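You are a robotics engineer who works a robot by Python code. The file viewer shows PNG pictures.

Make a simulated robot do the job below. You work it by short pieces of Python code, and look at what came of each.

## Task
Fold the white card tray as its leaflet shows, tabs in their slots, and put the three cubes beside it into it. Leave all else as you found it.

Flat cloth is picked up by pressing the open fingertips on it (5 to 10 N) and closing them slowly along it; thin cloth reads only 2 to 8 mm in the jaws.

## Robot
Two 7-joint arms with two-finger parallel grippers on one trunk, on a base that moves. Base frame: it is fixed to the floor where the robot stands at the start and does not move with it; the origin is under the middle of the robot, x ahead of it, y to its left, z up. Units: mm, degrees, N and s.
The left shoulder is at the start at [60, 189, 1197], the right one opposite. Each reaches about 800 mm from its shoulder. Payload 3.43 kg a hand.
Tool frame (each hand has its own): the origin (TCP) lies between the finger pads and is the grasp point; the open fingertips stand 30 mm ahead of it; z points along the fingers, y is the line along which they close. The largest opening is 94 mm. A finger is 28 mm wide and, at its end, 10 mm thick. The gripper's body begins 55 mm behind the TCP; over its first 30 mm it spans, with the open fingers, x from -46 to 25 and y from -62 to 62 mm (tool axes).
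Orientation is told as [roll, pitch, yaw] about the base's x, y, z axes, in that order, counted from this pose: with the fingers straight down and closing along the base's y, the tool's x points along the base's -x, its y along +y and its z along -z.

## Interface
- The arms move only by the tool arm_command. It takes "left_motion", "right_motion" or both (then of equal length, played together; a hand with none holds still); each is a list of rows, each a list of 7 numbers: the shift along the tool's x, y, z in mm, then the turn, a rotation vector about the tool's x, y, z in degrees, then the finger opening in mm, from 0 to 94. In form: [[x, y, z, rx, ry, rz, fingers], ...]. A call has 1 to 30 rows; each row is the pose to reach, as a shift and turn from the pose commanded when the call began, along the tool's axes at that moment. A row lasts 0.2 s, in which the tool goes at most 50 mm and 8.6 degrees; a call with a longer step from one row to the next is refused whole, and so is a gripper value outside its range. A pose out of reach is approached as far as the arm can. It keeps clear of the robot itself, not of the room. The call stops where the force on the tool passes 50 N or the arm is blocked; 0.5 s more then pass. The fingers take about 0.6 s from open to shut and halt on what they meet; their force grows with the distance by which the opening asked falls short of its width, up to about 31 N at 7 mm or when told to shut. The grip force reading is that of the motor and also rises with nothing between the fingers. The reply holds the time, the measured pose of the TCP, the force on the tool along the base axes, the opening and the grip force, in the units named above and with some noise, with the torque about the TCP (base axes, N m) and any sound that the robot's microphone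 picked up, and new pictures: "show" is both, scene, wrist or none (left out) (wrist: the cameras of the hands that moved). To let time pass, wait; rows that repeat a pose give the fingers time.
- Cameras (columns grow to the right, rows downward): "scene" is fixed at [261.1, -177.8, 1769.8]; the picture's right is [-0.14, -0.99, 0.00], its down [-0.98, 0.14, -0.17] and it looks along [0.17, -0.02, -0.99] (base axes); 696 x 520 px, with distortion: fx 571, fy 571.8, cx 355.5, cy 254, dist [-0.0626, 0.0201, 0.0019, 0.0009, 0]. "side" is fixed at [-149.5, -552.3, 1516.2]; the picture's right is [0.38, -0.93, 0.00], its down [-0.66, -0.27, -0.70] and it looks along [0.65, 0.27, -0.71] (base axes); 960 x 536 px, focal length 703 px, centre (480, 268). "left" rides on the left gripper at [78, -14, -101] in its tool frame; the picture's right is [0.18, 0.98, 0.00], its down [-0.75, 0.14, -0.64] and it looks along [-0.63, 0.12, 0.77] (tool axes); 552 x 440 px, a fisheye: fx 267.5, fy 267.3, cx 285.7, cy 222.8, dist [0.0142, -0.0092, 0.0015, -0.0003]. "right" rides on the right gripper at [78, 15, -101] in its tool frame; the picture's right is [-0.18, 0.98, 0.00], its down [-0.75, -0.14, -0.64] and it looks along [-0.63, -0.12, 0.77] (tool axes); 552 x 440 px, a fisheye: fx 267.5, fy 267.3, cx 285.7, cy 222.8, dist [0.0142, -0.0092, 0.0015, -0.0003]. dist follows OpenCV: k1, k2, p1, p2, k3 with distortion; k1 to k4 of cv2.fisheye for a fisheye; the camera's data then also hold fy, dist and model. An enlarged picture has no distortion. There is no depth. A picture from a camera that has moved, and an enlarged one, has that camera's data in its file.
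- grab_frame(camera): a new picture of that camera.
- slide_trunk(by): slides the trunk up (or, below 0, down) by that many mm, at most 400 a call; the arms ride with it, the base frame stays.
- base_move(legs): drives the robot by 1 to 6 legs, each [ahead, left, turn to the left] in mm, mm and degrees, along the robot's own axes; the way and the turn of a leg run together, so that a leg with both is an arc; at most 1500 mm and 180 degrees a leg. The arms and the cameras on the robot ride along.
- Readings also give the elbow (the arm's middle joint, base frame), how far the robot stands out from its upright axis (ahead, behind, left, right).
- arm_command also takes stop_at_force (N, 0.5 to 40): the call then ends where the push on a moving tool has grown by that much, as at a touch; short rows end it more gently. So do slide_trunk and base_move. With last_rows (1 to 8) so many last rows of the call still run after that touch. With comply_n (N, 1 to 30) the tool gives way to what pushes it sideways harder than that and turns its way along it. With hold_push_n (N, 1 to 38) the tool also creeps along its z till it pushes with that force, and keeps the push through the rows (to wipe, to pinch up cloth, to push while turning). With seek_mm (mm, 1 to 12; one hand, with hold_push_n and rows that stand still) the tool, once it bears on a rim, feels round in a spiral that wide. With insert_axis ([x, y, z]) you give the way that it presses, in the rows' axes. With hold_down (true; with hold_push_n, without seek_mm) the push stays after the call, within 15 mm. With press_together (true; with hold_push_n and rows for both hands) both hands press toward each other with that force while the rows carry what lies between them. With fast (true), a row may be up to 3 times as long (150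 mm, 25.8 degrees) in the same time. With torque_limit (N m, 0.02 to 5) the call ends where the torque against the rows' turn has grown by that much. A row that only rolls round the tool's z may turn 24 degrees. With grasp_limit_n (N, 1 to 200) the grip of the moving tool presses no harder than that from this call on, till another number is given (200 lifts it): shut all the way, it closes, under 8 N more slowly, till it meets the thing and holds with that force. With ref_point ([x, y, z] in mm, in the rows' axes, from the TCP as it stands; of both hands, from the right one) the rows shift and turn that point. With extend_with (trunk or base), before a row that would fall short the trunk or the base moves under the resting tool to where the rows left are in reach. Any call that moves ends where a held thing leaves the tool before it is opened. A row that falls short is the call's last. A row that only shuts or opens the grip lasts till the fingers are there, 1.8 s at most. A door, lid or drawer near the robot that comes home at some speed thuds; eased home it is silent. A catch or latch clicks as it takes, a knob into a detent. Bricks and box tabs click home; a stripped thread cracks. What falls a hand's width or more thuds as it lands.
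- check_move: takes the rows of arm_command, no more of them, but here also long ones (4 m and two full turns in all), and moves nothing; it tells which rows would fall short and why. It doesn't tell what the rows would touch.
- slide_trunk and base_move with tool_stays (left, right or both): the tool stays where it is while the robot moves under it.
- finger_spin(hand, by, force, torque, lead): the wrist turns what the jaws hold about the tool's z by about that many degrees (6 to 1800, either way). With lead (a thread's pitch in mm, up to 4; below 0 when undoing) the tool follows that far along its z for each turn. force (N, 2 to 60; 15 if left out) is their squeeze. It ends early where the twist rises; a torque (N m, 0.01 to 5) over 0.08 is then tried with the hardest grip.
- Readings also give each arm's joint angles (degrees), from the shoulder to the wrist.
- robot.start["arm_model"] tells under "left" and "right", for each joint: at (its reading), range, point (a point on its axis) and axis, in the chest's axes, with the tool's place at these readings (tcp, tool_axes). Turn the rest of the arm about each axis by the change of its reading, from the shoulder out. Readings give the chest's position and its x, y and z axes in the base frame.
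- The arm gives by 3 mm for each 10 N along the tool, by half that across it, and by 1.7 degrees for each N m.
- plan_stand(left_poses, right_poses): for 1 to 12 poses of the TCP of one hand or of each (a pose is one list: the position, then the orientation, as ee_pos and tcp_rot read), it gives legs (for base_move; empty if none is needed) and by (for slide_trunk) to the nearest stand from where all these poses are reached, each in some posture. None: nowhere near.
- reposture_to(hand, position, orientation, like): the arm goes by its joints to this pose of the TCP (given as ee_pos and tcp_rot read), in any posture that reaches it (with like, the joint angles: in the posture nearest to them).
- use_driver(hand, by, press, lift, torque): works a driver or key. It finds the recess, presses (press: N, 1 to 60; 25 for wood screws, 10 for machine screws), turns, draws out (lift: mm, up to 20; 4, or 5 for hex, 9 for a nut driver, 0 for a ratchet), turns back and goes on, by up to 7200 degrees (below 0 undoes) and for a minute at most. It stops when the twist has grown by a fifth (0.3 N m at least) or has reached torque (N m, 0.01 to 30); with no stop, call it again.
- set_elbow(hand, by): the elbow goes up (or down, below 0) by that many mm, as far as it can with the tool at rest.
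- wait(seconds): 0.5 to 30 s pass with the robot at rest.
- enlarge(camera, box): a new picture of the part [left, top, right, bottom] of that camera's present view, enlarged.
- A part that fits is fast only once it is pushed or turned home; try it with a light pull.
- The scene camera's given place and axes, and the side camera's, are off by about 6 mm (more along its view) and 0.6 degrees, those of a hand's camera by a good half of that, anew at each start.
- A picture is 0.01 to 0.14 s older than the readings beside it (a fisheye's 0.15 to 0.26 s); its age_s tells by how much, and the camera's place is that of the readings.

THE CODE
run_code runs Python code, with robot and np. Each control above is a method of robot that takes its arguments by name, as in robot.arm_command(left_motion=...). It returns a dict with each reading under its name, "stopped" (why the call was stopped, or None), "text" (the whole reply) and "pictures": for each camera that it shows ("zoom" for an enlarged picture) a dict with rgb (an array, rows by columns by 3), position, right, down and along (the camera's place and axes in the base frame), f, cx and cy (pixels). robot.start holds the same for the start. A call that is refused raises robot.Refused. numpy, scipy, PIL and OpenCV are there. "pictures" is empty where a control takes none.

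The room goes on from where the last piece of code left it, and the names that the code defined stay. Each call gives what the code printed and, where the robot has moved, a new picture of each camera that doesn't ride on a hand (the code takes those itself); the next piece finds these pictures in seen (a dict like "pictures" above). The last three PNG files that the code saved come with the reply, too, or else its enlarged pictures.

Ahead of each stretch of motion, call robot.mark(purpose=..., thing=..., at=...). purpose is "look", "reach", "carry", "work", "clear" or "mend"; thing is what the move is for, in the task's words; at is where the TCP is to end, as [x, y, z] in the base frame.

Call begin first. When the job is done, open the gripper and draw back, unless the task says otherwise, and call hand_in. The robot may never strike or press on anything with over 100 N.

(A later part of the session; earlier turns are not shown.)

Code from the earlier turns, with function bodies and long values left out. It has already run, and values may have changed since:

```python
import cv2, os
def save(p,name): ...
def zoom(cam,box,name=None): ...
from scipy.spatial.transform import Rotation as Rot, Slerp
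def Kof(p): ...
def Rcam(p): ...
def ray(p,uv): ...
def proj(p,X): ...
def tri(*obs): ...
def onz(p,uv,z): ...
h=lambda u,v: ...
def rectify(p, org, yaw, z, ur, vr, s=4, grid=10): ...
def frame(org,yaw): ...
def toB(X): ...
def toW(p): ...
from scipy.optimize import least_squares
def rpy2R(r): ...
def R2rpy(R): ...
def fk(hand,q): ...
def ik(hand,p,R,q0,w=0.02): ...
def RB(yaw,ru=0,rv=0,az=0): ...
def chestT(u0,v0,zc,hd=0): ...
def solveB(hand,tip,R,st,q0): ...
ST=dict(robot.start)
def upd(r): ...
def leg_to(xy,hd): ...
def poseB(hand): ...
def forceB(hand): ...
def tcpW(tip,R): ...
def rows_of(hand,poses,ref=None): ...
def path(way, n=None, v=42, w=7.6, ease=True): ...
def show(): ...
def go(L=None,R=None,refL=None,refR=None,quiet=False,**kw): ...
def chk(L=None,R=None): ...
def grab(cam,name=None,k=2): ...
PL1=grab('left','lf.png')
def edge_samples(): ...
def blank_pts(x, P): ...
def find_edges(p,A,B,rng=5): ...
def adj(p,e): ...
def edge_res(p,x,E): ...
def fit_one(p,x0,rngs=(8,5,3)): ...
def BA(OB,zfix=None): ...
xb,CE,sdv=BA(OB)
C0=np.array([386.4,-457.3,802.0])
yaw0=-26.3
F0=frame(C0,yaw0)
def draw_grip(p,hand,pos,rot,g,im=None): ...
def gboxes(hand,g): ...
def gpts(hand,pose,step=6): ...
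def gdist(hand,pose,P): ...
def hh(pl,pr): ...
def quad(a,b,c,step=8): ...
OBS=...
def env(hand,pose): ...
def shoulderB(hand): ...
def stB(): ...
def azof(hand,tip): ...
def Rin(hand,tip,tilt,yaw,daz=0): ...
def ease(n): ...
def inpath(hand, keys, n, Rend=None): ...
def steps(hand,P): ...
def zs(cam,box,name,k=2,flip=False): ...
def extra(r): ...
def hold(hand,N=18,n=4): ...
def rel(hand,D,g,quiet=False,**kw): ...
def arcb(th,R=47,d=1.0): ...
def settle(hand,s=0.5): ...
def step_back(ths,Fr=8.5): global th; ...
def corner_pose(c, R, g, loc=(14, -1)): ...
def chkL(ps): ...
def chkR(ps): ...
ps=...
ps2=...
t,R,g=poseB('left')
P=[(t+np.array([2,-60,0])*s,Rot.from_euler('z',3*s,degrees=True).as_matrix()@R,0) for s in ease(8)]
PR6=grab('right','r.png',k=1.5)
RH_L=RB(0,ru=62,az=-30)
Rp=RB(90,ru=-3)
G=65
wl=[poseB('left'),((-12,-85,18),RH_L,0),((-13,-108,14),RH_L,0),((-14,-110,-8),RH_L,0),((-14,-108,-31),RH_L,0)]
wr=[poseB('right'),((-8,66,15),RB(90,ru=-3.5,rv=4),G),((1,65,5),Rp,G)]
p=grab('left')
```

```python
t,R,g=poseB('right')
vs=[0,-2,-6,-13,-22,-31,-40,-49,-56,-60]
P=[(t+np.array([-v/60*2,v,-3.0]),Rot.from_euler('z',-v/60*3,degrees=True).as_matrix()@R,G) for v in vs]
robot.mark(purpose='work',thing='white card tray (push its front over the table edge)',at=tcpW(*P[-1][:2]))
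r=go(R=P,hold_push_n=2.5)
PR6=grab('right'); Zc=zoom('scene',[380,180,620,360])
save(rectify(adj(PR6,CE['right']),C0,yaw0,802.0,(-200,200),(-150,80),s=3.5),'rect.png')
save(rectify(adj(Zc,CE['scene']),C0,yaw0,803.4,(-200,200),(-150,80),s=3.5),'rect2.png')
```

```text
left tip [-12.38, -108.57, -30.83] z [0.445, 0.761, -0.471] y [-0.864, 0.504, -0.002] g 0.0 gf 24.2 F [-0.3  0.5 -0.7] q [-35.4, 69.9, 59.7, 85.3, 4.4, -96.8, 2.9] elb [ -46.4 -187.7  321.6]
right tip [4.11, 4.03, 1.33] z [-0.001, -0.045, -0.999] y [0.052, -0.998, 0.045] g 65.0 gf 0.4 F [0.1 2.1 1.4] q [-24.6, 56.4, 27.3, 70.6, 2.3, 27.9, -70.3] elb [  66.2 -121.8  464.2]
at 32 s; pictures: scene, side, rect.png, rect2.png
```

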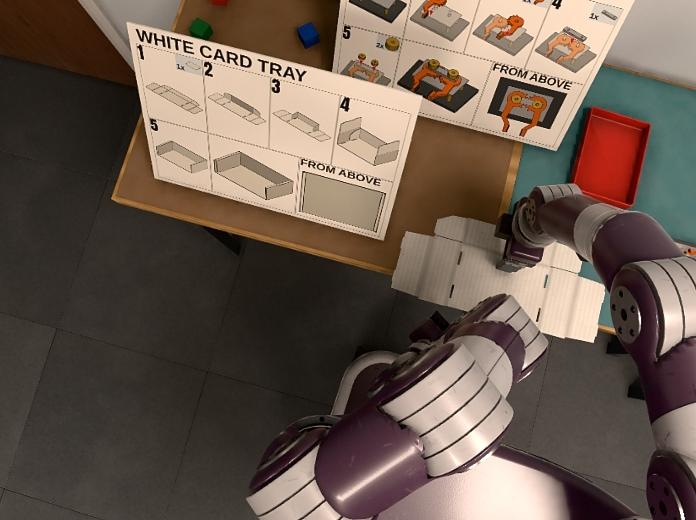

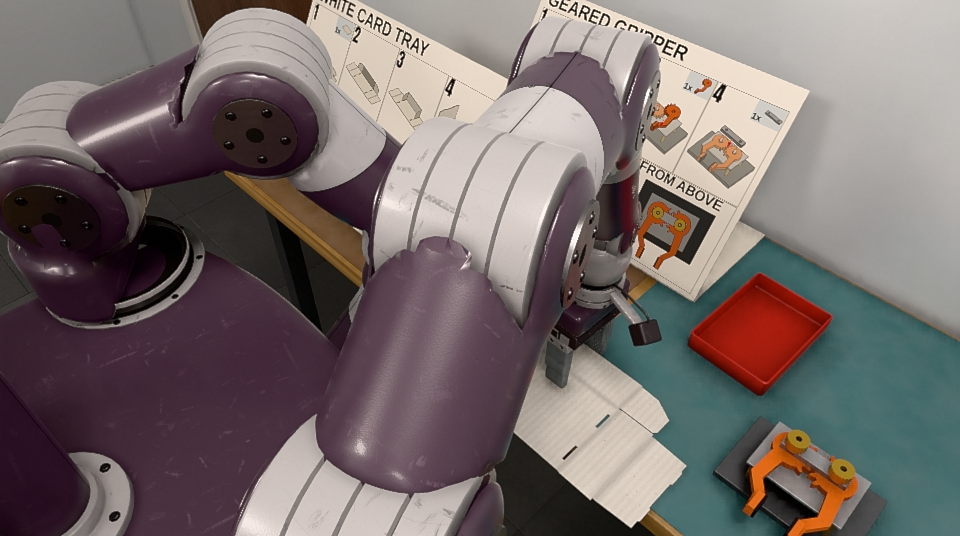

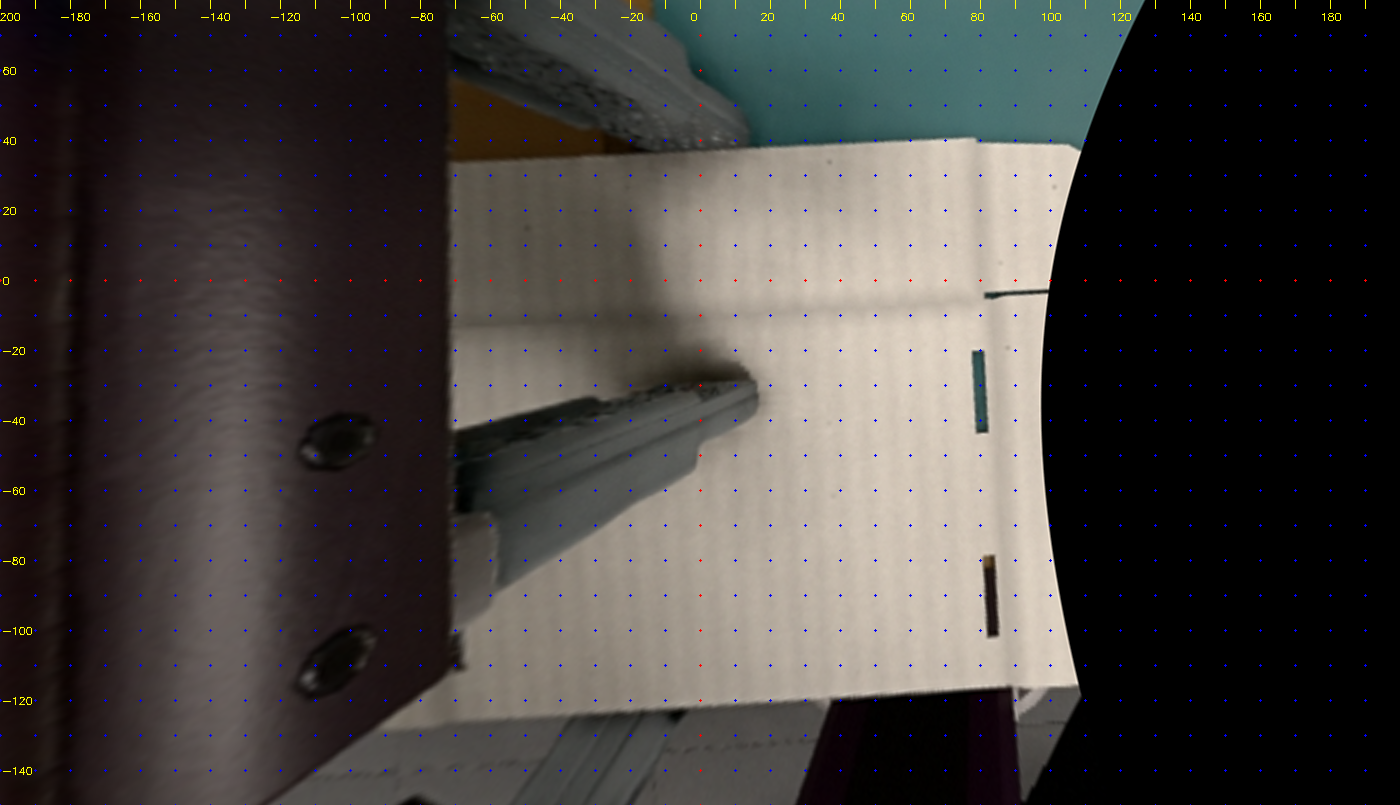

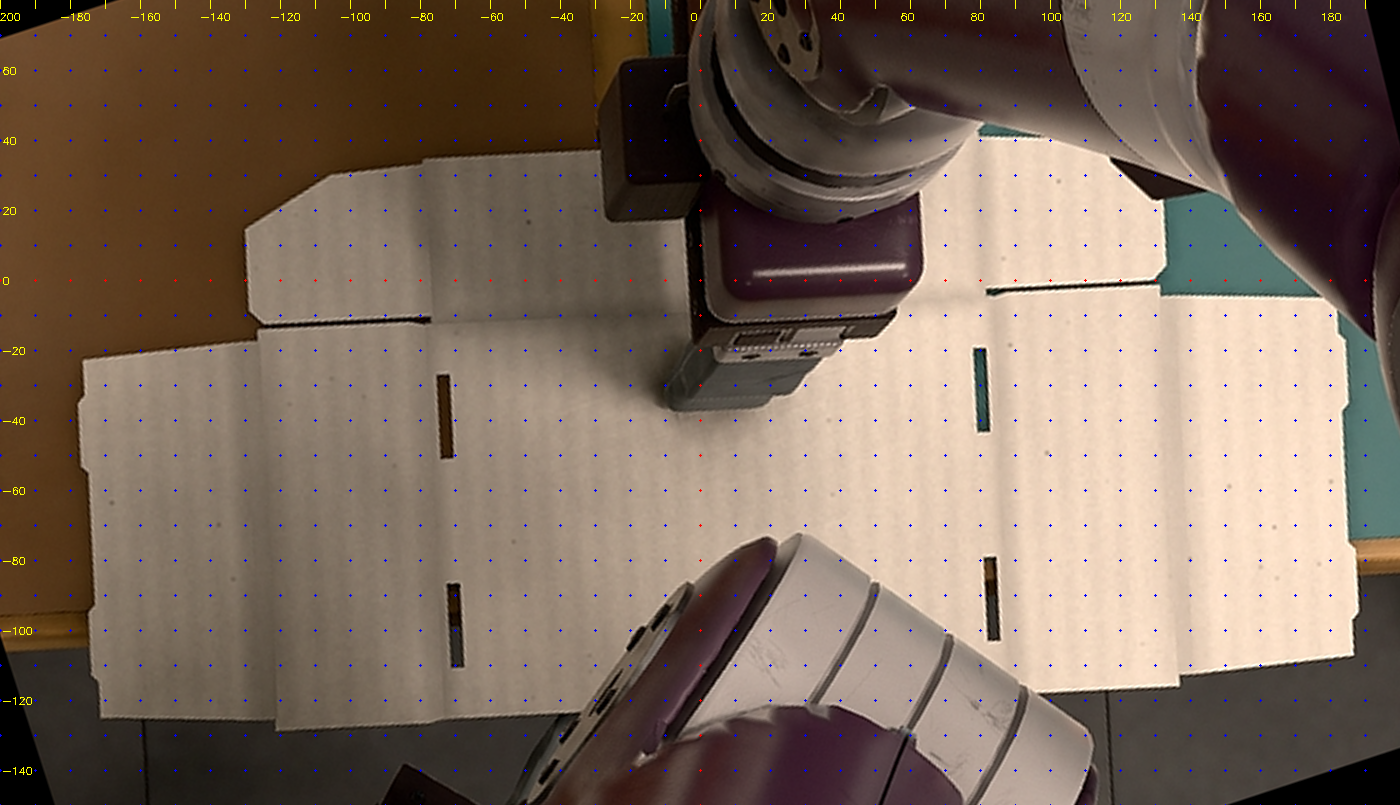

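```python
def reframe(du,dv,dyaw):
    global C0,yaw0,F0,OBS
    W={k:toW(v) for k,v in OBS.items()}
    C0=toW([du,dv,0]); yaw0+=dyaw; F0=frame(C0,yaw0); OBS={k:toB(v) for k,v in W.items()}
reframe(4.8,-65.2,2.9); show()
Rq=RB(90,ru=-6)
robot.mark(purpose='work',thing='back wall of the tray (pin it to break the crease)',at=tcpW((22,81,2),Rq))
P=path([poseB('right'),((8,73,9),RB(90,ru=-4),45),((18,79,9),Rq,0),((22,81,4),Rq,0)],n=4)
r=go(R=P,quiet=True)
r=hold('right',24,n=4)
```

```text
left tip [-19.35, -42.44, -30.83] z [0.483, 0.738, -0.471] y [-0.837, 0.547, -0.002] g 0.0 gf 24.2 F [-0.2  0.6 -0.7] q [-35.4, 69.9, 59.7, 85.3, 4.4, -96.8, 2.9] elb [ -57.3 -119.7  321.6]
right tip [2.81, 69.17, 1.33] z [-0.003, -0.045, -0.999] y [0.002, -0.999, 0.045] g 65.0 gf 0.4 F [0.2 2.  1.4] q [-24.6, 56.4, 27.3, 70.6, 2.3, 27.9, -70.3] elb [ 58.5 -59.6 464.2]
34.4 None []
left tip [-19.54, -44.31, -31.38] z [0.482, 0.74, -0.469] y [-0.838, 0.546, 0.0] g 0.0 gf 23.8 F [0.4 0.7 0. ] q [-35.3, 70.1, 59.6, 85.1, 4.2, -96.7, 2.8] elb [ -57.3 -117.   321.9]
right tip [20.17, 82.39, 1.27] z [0.004, -0.106, -0.994] y [0.005, -0.994, 0.106] g 0.1 gf 24.4 F [ 2.  -4.3 25.4] q [-21.3, 60.9, 23.8, 65.5, 3.0, 35.8, -74.2] elb [ 70.9 -46.7 451.2]
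at 34 s; pictures: scene, side
```

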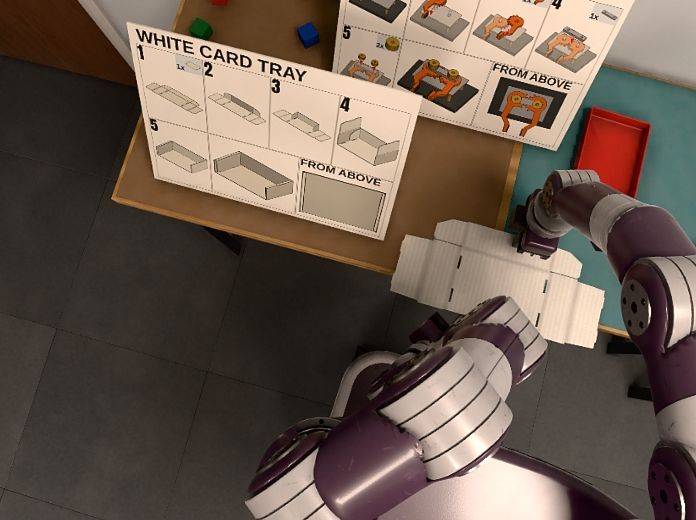

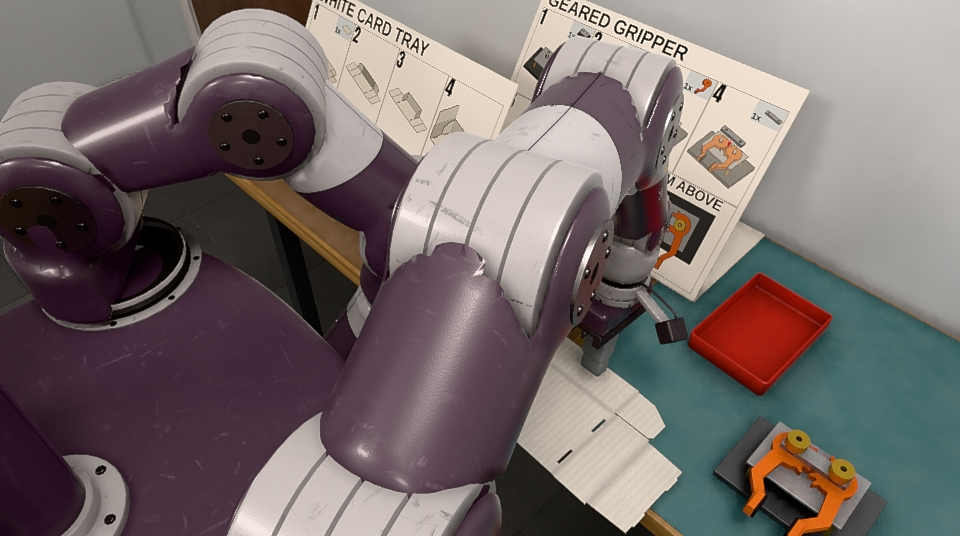

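```python
def top(name='rect2.png',z=803.4,box=[380,180,620,360],ur=(-200,200),vr=(-100,130),s=3.5):
    Zc=zoom('scene',box); save(rectify(adj(Zc,CE['scene']),C0,yaw0,z,ur,vr,s=s),name); return Zc
_=top(); PR6=grab('right')
save(rectify(adj(PR6,CE['right']),C0,yaw0,802.0,(-100,150),(-100,130),s=3.5),'rect.png')
_=zs('left',[200,100,400,260],'b.png',flip=True,k=1.5)
```

```text
at 34 s; pictures: rect2.png, rect.png, b.png
```

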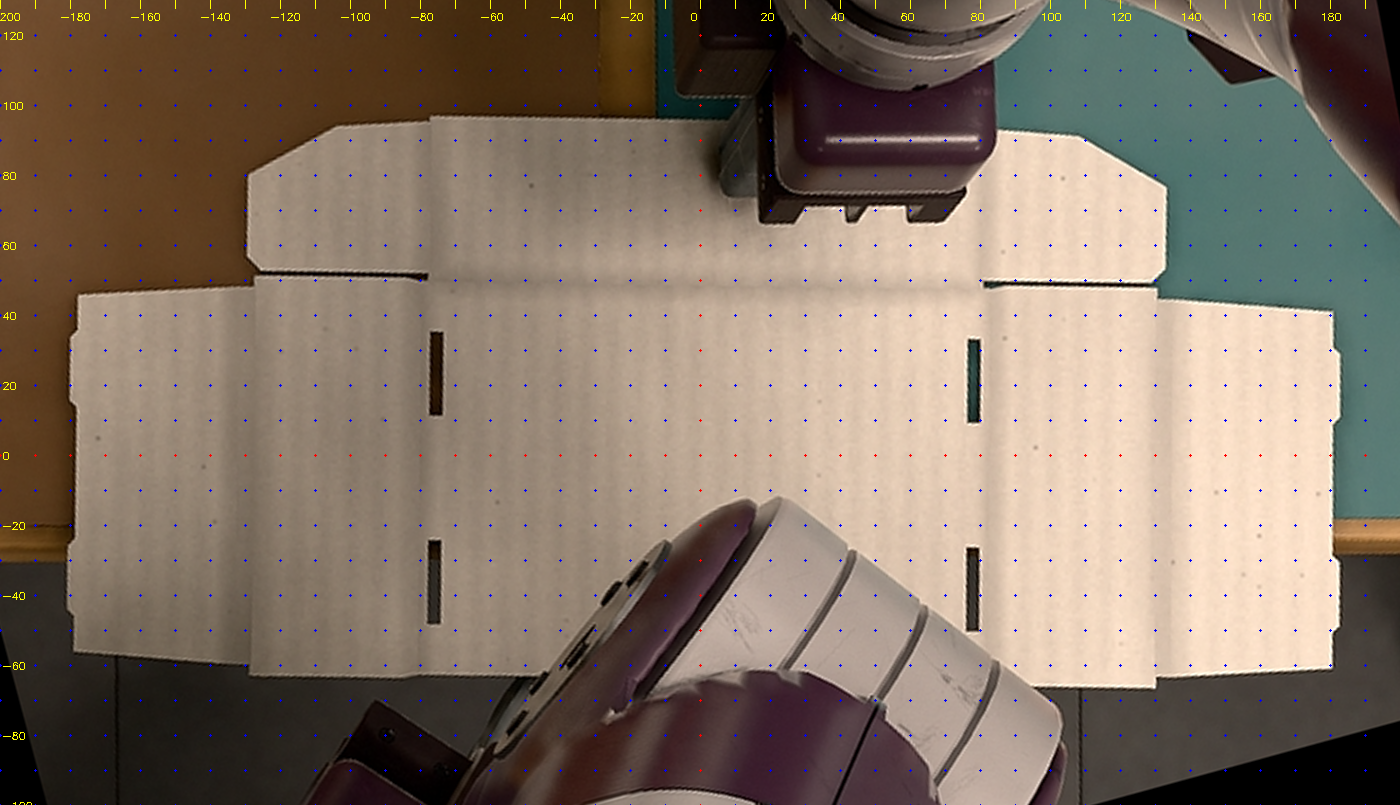

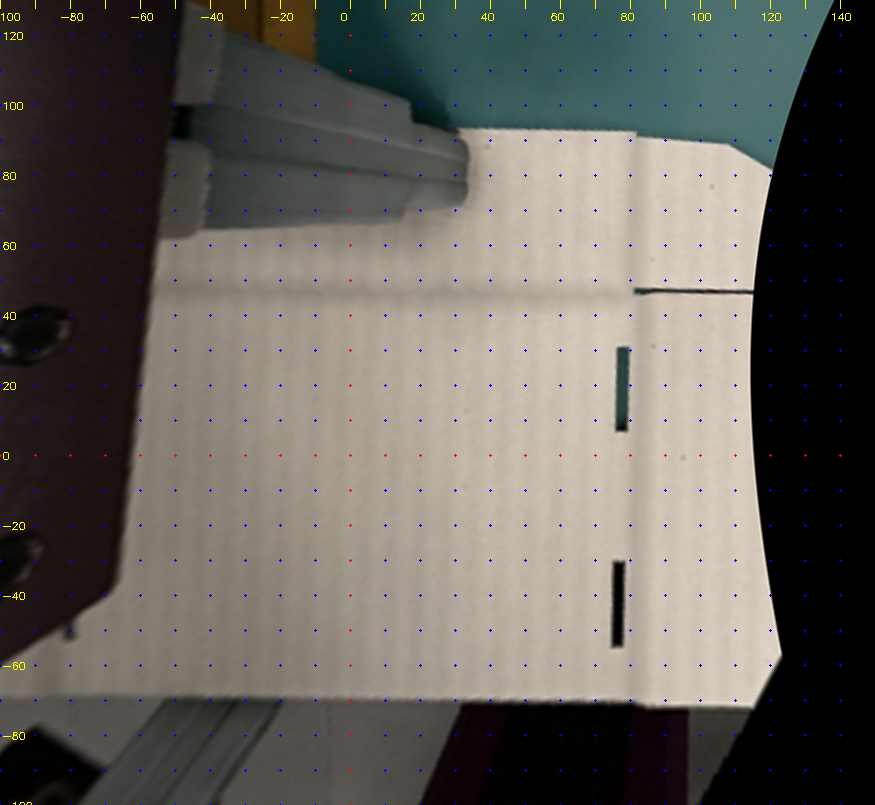

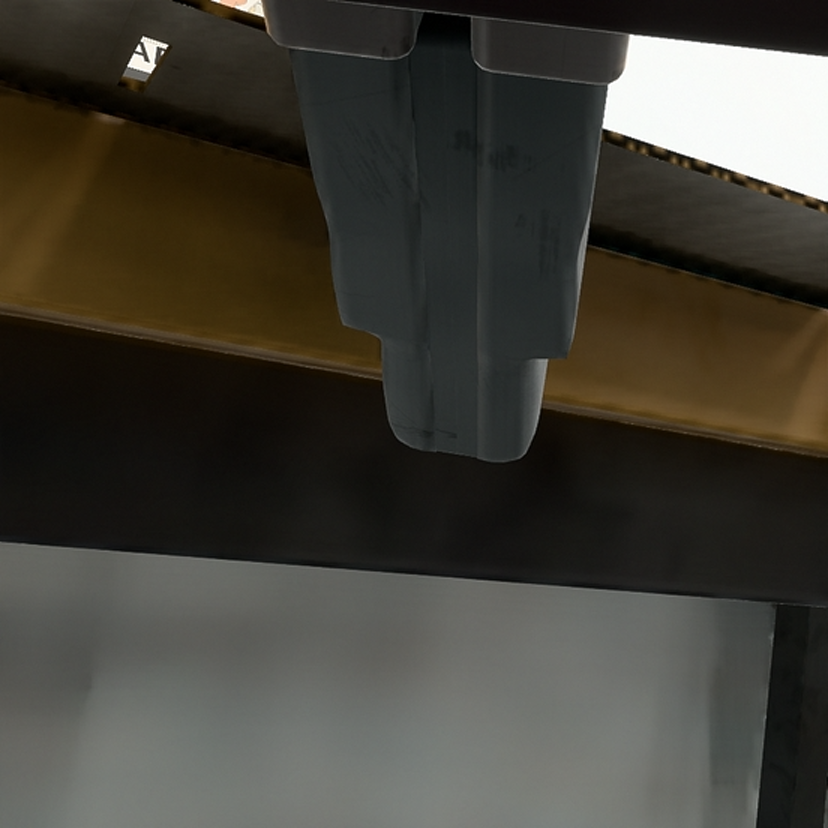

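```python
t,RL,g=poseB('left'); cof=RL@[-14,8,0]; print(t+cof)
def floorpose(gam,rad=82.5):
    a=np.radians(gam); return (np.array([-22.5,48-rad*np.cos(a),rad*np.sin(a)])-cof,RL,0)
print(hh(floorpose(75),poseB('right')))
robot.mark(purpose='work',thing='back crease of the tray (fold)',at=tcpW(*floorpose(75)[:2]))
r=go(L=[floorpose(x) for x in(-9,-2,7,17,27,37,45)])
_=grab('right','r.png',k=1.5); _=zs('side',[480,260,760,536],'a.png',k=1.2)
```

```text
[-22.6 -34.4 -19. ]
(25, 'tip', 'body')
left tip [-20.02, -19.51, 45.37] z [0.483, 0.738, -0.471] y [-0.837, 0.548, 0.0] g 0.0 gf 24.1 F [ 0.1 -1.9  0.5] q [-29.0, 51.7, 59.5, 101.1, -1.3, -94.1, -0.8] elb [-74.9 -92.7 403.4]
right tip [20.13, 82.48, 1.27] z [0.004, -0.106, -0.994] y [0.007, -0.994, 0.106] g 0.1 gf 24.1 F [ 2.3 -4.8 24.3] q [-21.3, 60.9, 23.8, 65.5, 3.0, 35.8, -74.2] elb [ 70.9 -46.7 451.2]
at 37 s; pictures: scene, side, r.png, a.png
```

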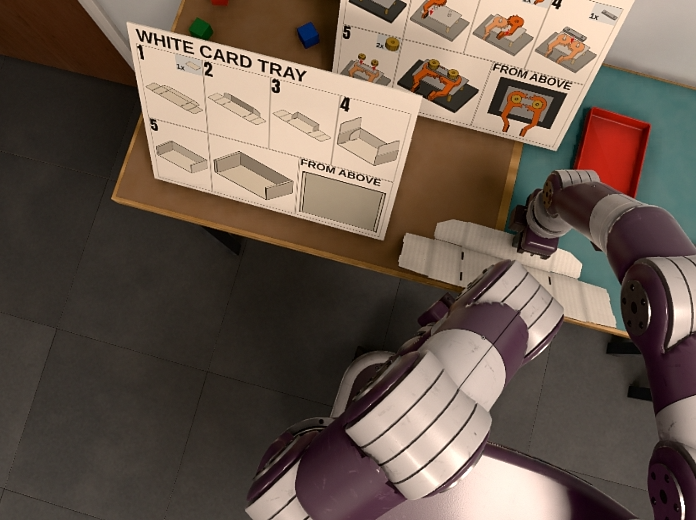

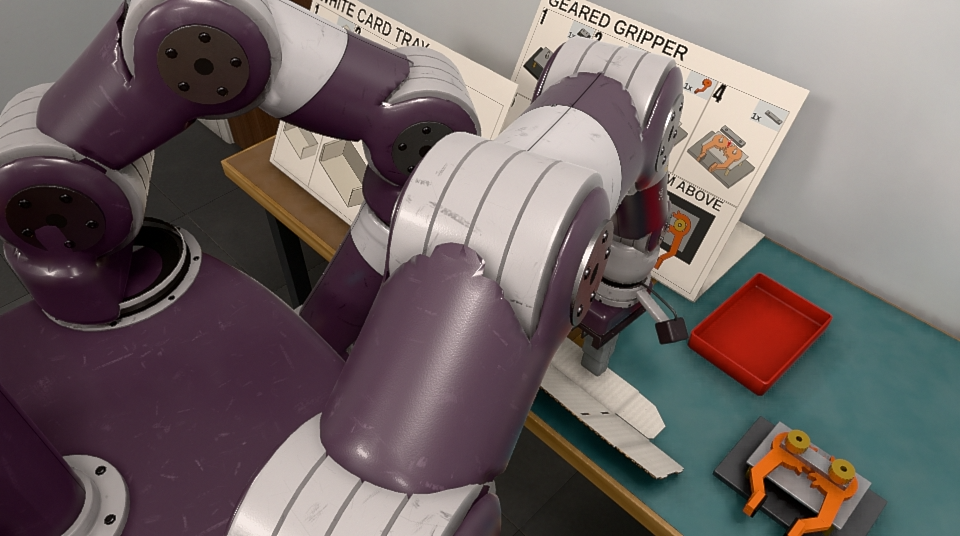

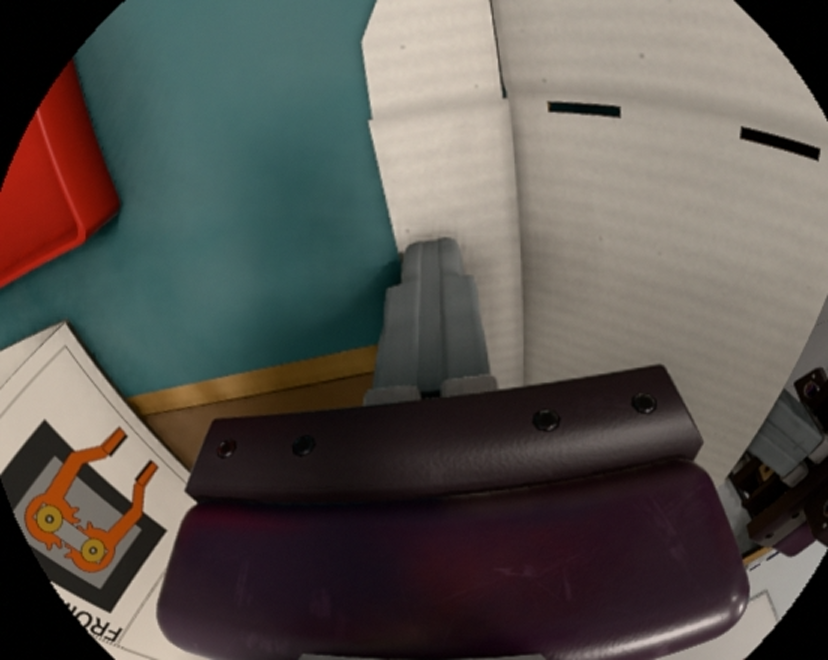

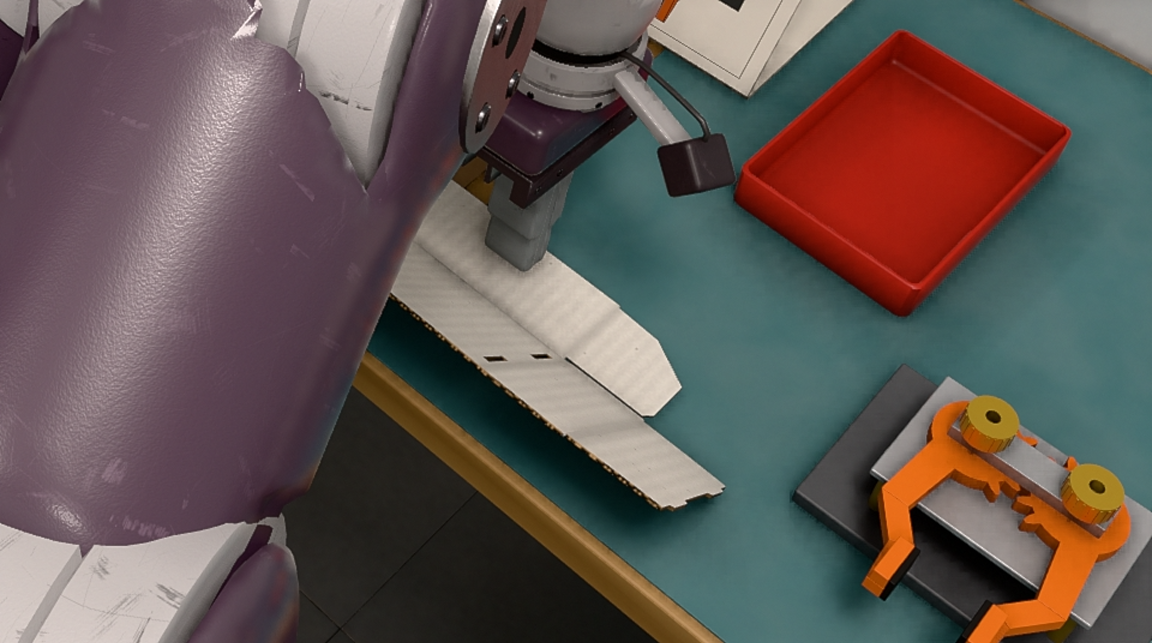

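```python
print(hh(floorpose(80),poseB('right')))
r=go(L=[floorpose(x) for x in(53,63,73,80)])
PA=grab('right'); SA=zoom('side',[480,260,760,536])
back=(np.array([-22,-80,52]),RL,0)
robot.mark(purpose='clear',thing='white card tray',at=tcpW(*back[:2]))
r=go(L=path([poseB('left'),((-20,-25,60),RL,0),back],n=5))
PB=grab('right','r.png',k=1.5); SB=zs('side',[480,260,760,536],'a.png',k=1.2)
```

```text
(19, 'tip', 'body')
left tip [-19.99, 25.17, 69.22] z [0.482, 0.738, -0.473] y [-0.837, 0.548, 0.001] g 0.0 gf 24.0 F [-0.3 -1.6 -1. ] q [-21.9, 46.1, 54.7, 103.6, -7.6, -85.9, -3.6] elb [-100.4  -74.   441.4]
right tip [20.09, 82.57, 1.27] z [0.004, -0.106, -0.994] y [0.007, -0.994, 0.106] g 0.1 gf 24.5 F [ 1.5 -4.6 24.2] q [-21.3, 60.9, 23.8, 65.6, 3.0, 35.8, -74.2] elb [ 70.9 -46.7 451.2]
t 39.0 stopped: None ["left hand out of reach, approached as far as the arm can: row 3 (row 3: the arm would meet the robot's body; short by 14.0 mm and 0.0 degrees)"]
left tip [-19.38, -25.83, 60.17] z [0.482, 0.739, -0.471] y [-0.838, 0.546, 0.001] g 0.0 gf 24.5 F [-0.8 -0.2 -0.4] q [-31.2, 48.2, 60.6, 104.2, 0.6, -94.8, 0.4] elb [-67.8 -98.9 415.5]
right tip [20.19, 82.61, 1.27] z [0.004, -0.106, -0.994] y [0.007, -0.994, 0.106] g 0.1 gf 24.0 F [ 1.6 -4.5 23.9] q [-21.3, 60.9, 23.8, 65.5, 3.0, 35.8, -74.2] elb [ 70.9 -46.7 451.2]
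at 39 s; pictures: scene, side, r.png, a.png
```

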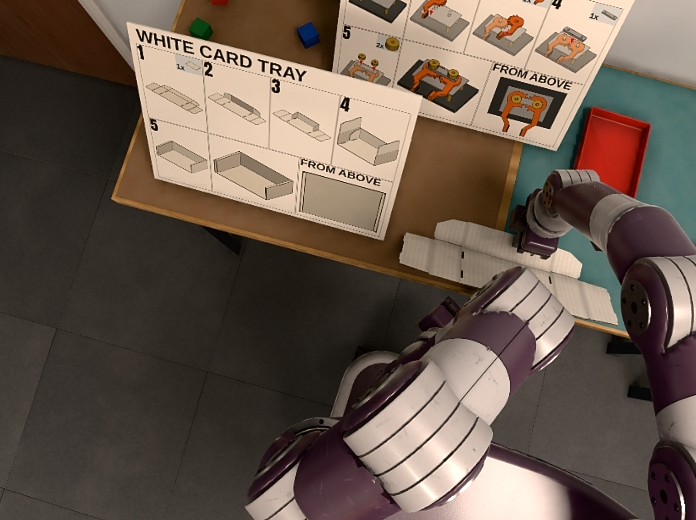

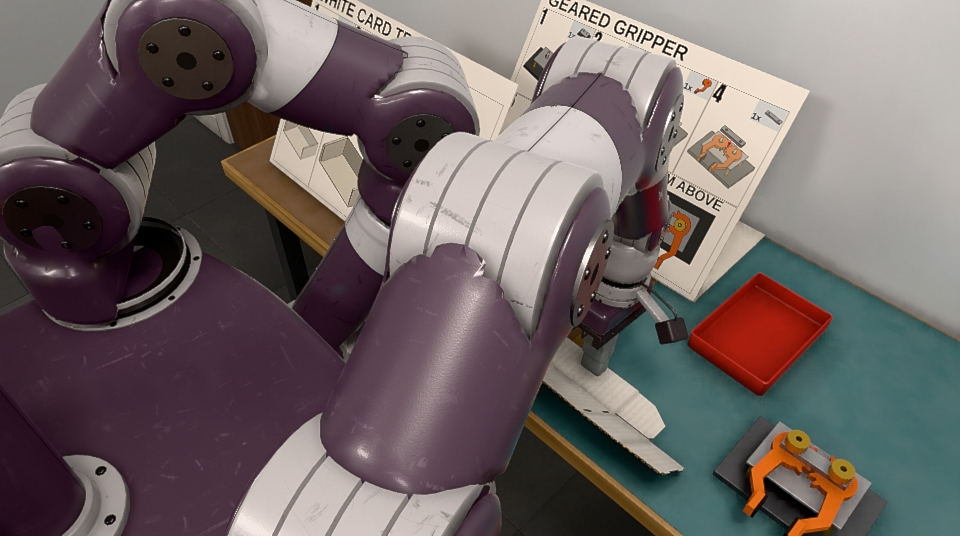

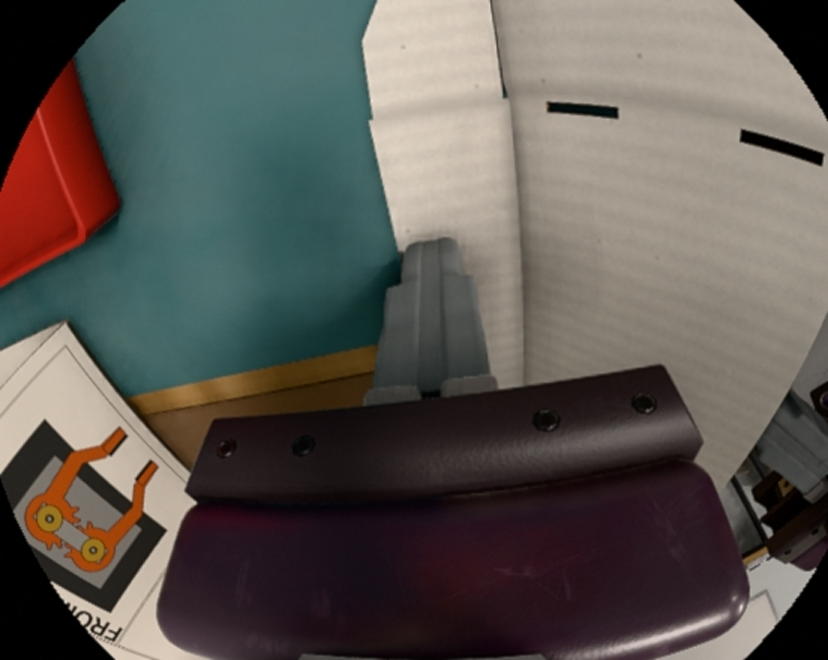

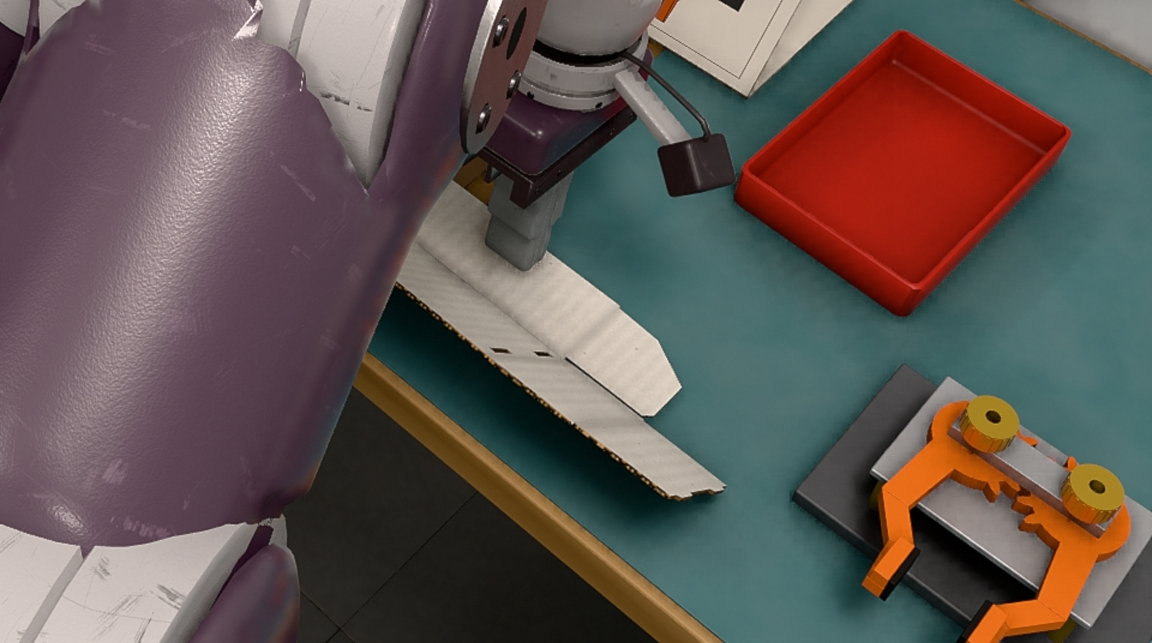

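```python
robot.mark(purpose='clear',thing='white card tray',at=tcpW((-16,-101,60),RL))
r=upd(robot.base_move(legs=[[-75,-7,0]],tool_stays='right')); print(r['stopped'],extra(r)); show()
PB=grab('right','r.png',k=1.5); SB=zs('side',[480,260,760,536],'a.png',k=1.2)
def floor_angle(p,uv,u=77,rad=None):
    o,d=ray(adj(p,CE['right']),uv); o=toB(o); d=d@F0; X=o+d*(u-o[0])/d[0]; return X
print(stB()[0])
```

```text
None []
left tip [-15.53, -101.54, 61.02] z [0.481, 0.739, -0.473] y [-0.837, 0.546, 0.002] g 0.0 gf 24.6 F [-0.7  0.4 -0.1] q [-31.1, 48.3, 60.6, 104.2, 0.6, -94.9, 0.3] elb [ -63.2 -175.5  414.2]
right tip [20.15, 82.76, 1.36] z [0.004, -0.105, -0.995] y [0.007, -0.995, 0.105] g 0.1 gf 23.5 F [ 0.8 -4.6 21.9] q [-19.1, 79.0, 10.1, 43.6, 1.9, 53.3, -75.0] elb [  82.7 -106.1  395.9]
[ -19.3 -459.   395.2]
at 41 s; pictures: scene, side, r.png, a.png
```

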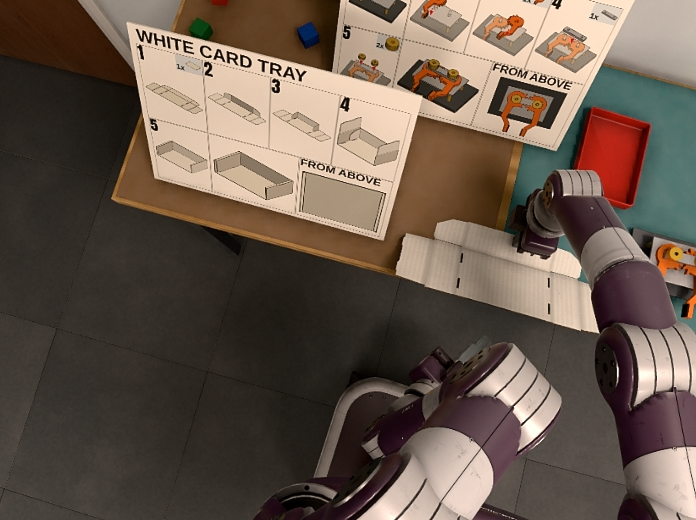

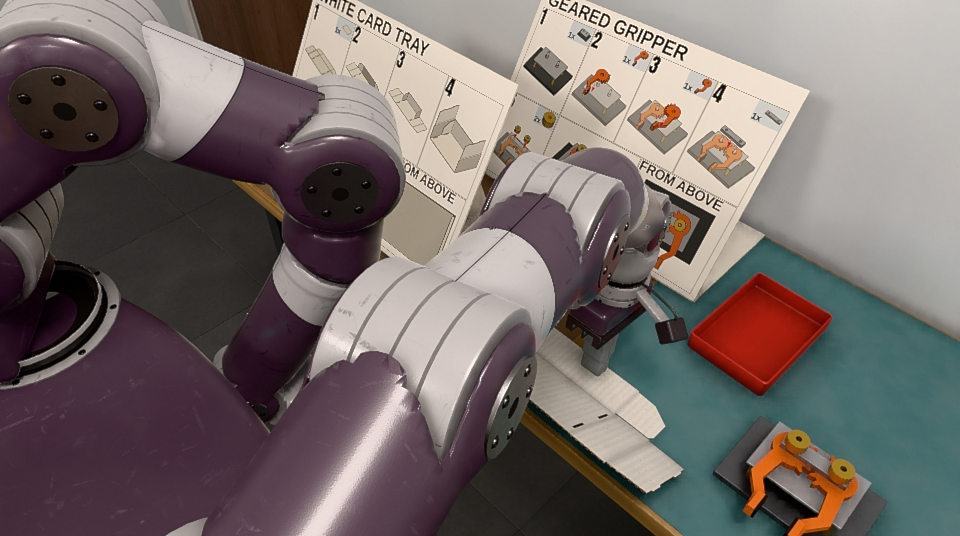

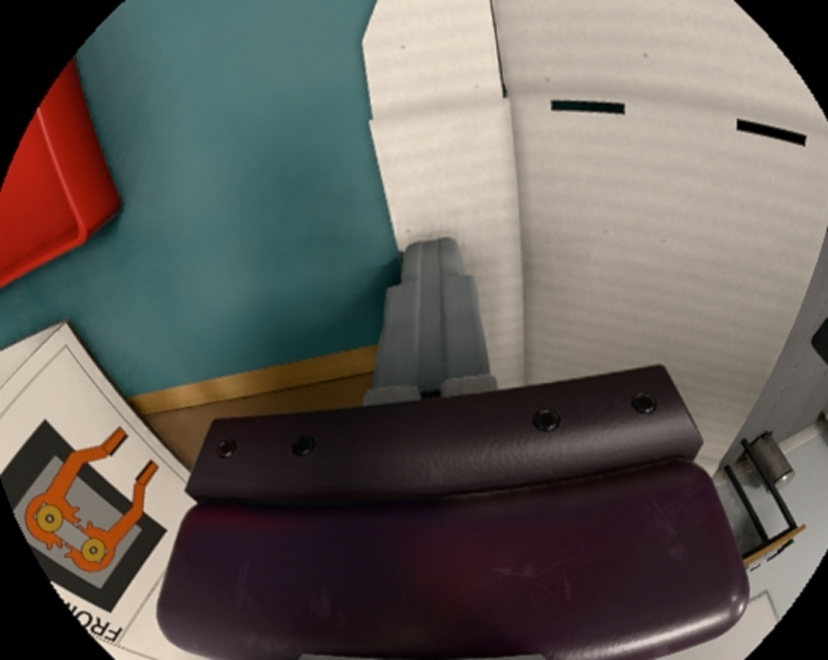

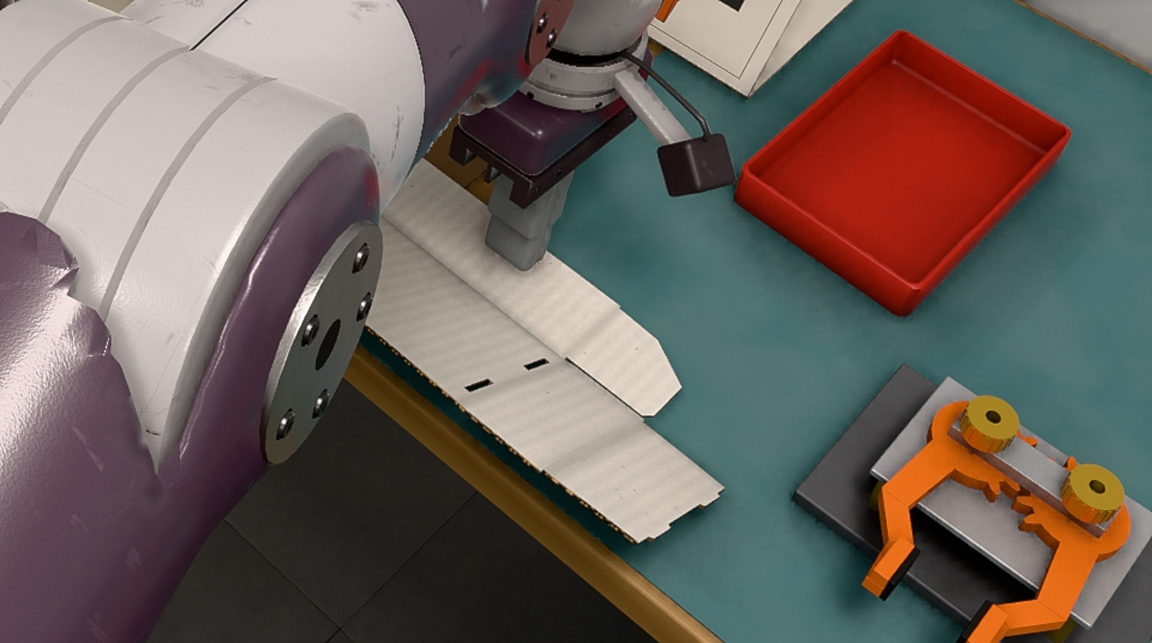

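```python
def floor_ang(uv,rad=86):
    p=adj(PB,CE['right']); uv=(np.array(uv)+.5)/1.5-.5
    f=lambda x: proj(p,toW([x[1],47.5-rad*np.cos(np.radians(x[0])),0.5+rad*np.sin(np.radians(x[0]))]))[0]-uv
    g=lambda x: np.r_[f(x),(x[1]-77)*2]
    s=least_squares(g,[30,77]); return s.x,s.fun
print(floor_ang((771,132)),floor_ang((780,143)),floor_ang((782,147)))
ps=adj(SB,CE['side'])
for a in (20,25,30,35,40,45,50,80):
    print(a,proj(ps,toW([77.5,47.5-86*np.cos(np.radians(a)),1.4+86*np.sin(np.radians(a))]))*1.2)
save(np.hstack([cv2.resize(PA['rgb'],(672,536)),SA['rgb']]),'a.png')
```

```text
(array([34.4, 77.2]), array([-0.3,  0.3,  0.4])) (array([44.1, 77.1]), array([-0.3,  0.2,  0.2])) (array([47.6, 77.1]), array([-0.5,  0.1,  0.3]))
20 [[459.9 422. ]]
25 [[465.1 410.5]]
30 [[471.2 398.5]]
35 [[478.1 385.9]]
40 [[485.7 373.1]]
45 [[493.8 360. ]]
50 [[502.6 346.9]]
80 [[561.7 273.4]]
at 41 s; pictures: a.png
```

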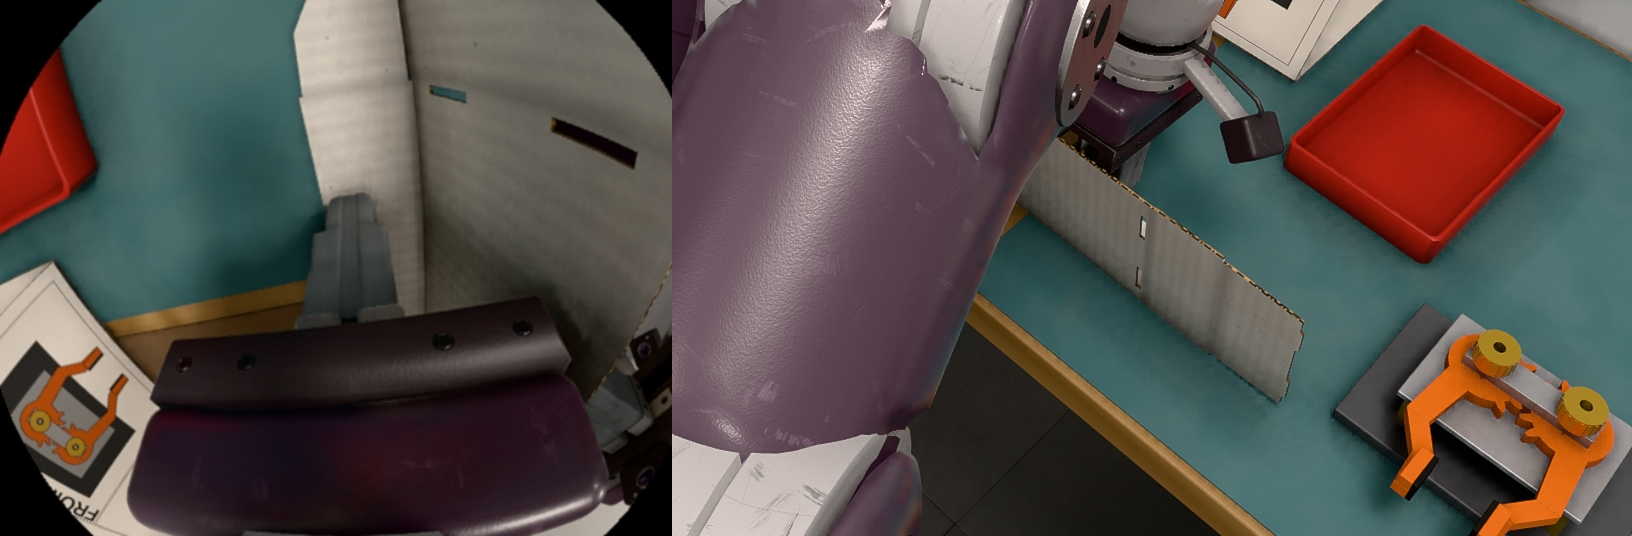

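View /workdir/runs/start0/a.png

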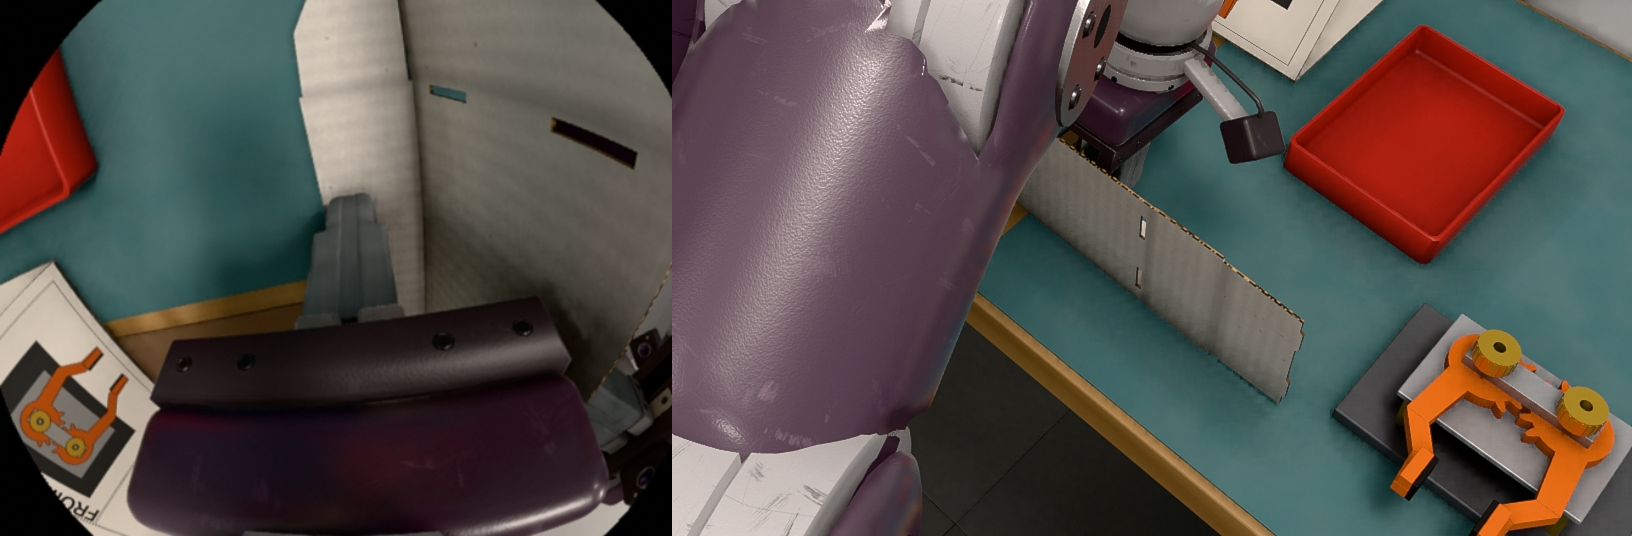

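```python
Rv=RB(90)
robot.mark(purpose='reach',thing='back wall of the tray',at=tcpW((15,103,12),Rv))
P=path([poseB('right'),((20,83,14),RB(90,ru=-4),0),((19,86,29),RB(90,ru=-1),0),((17,98,34),Rv,0)],n=6)
r=go(R=P)
_=top(); _=grab('right','r.png',k=1.5)
```

```text
left tip [-15.9, -98.45, 59.78] z [0.481, 0.738, -0.474] y [-0.838, 0.546, 0.0] g 0.0 gf 24.1 F [-0.   0.1 -0.1] q [-31.3, 48.2, 60.7, 104.3, 0.7, -95.0, 0.4] elb [ -62.8 -177.3  417.1]
right tip [18.14, 97.6, 24.7] z [0.002, -0.01, -1.0] y [-0.004, -1.0, 0.01] g 0.1 gf 23.9 F [ 0.2  0.3 -0.2] q [-19.6, 70.9, 14.0, 50.1, 0.1, 45.6, -72.9] elb [  80.2 -110.3  430.9]
at 43 s; pictures: scene, side, rect2.png, r.png
```

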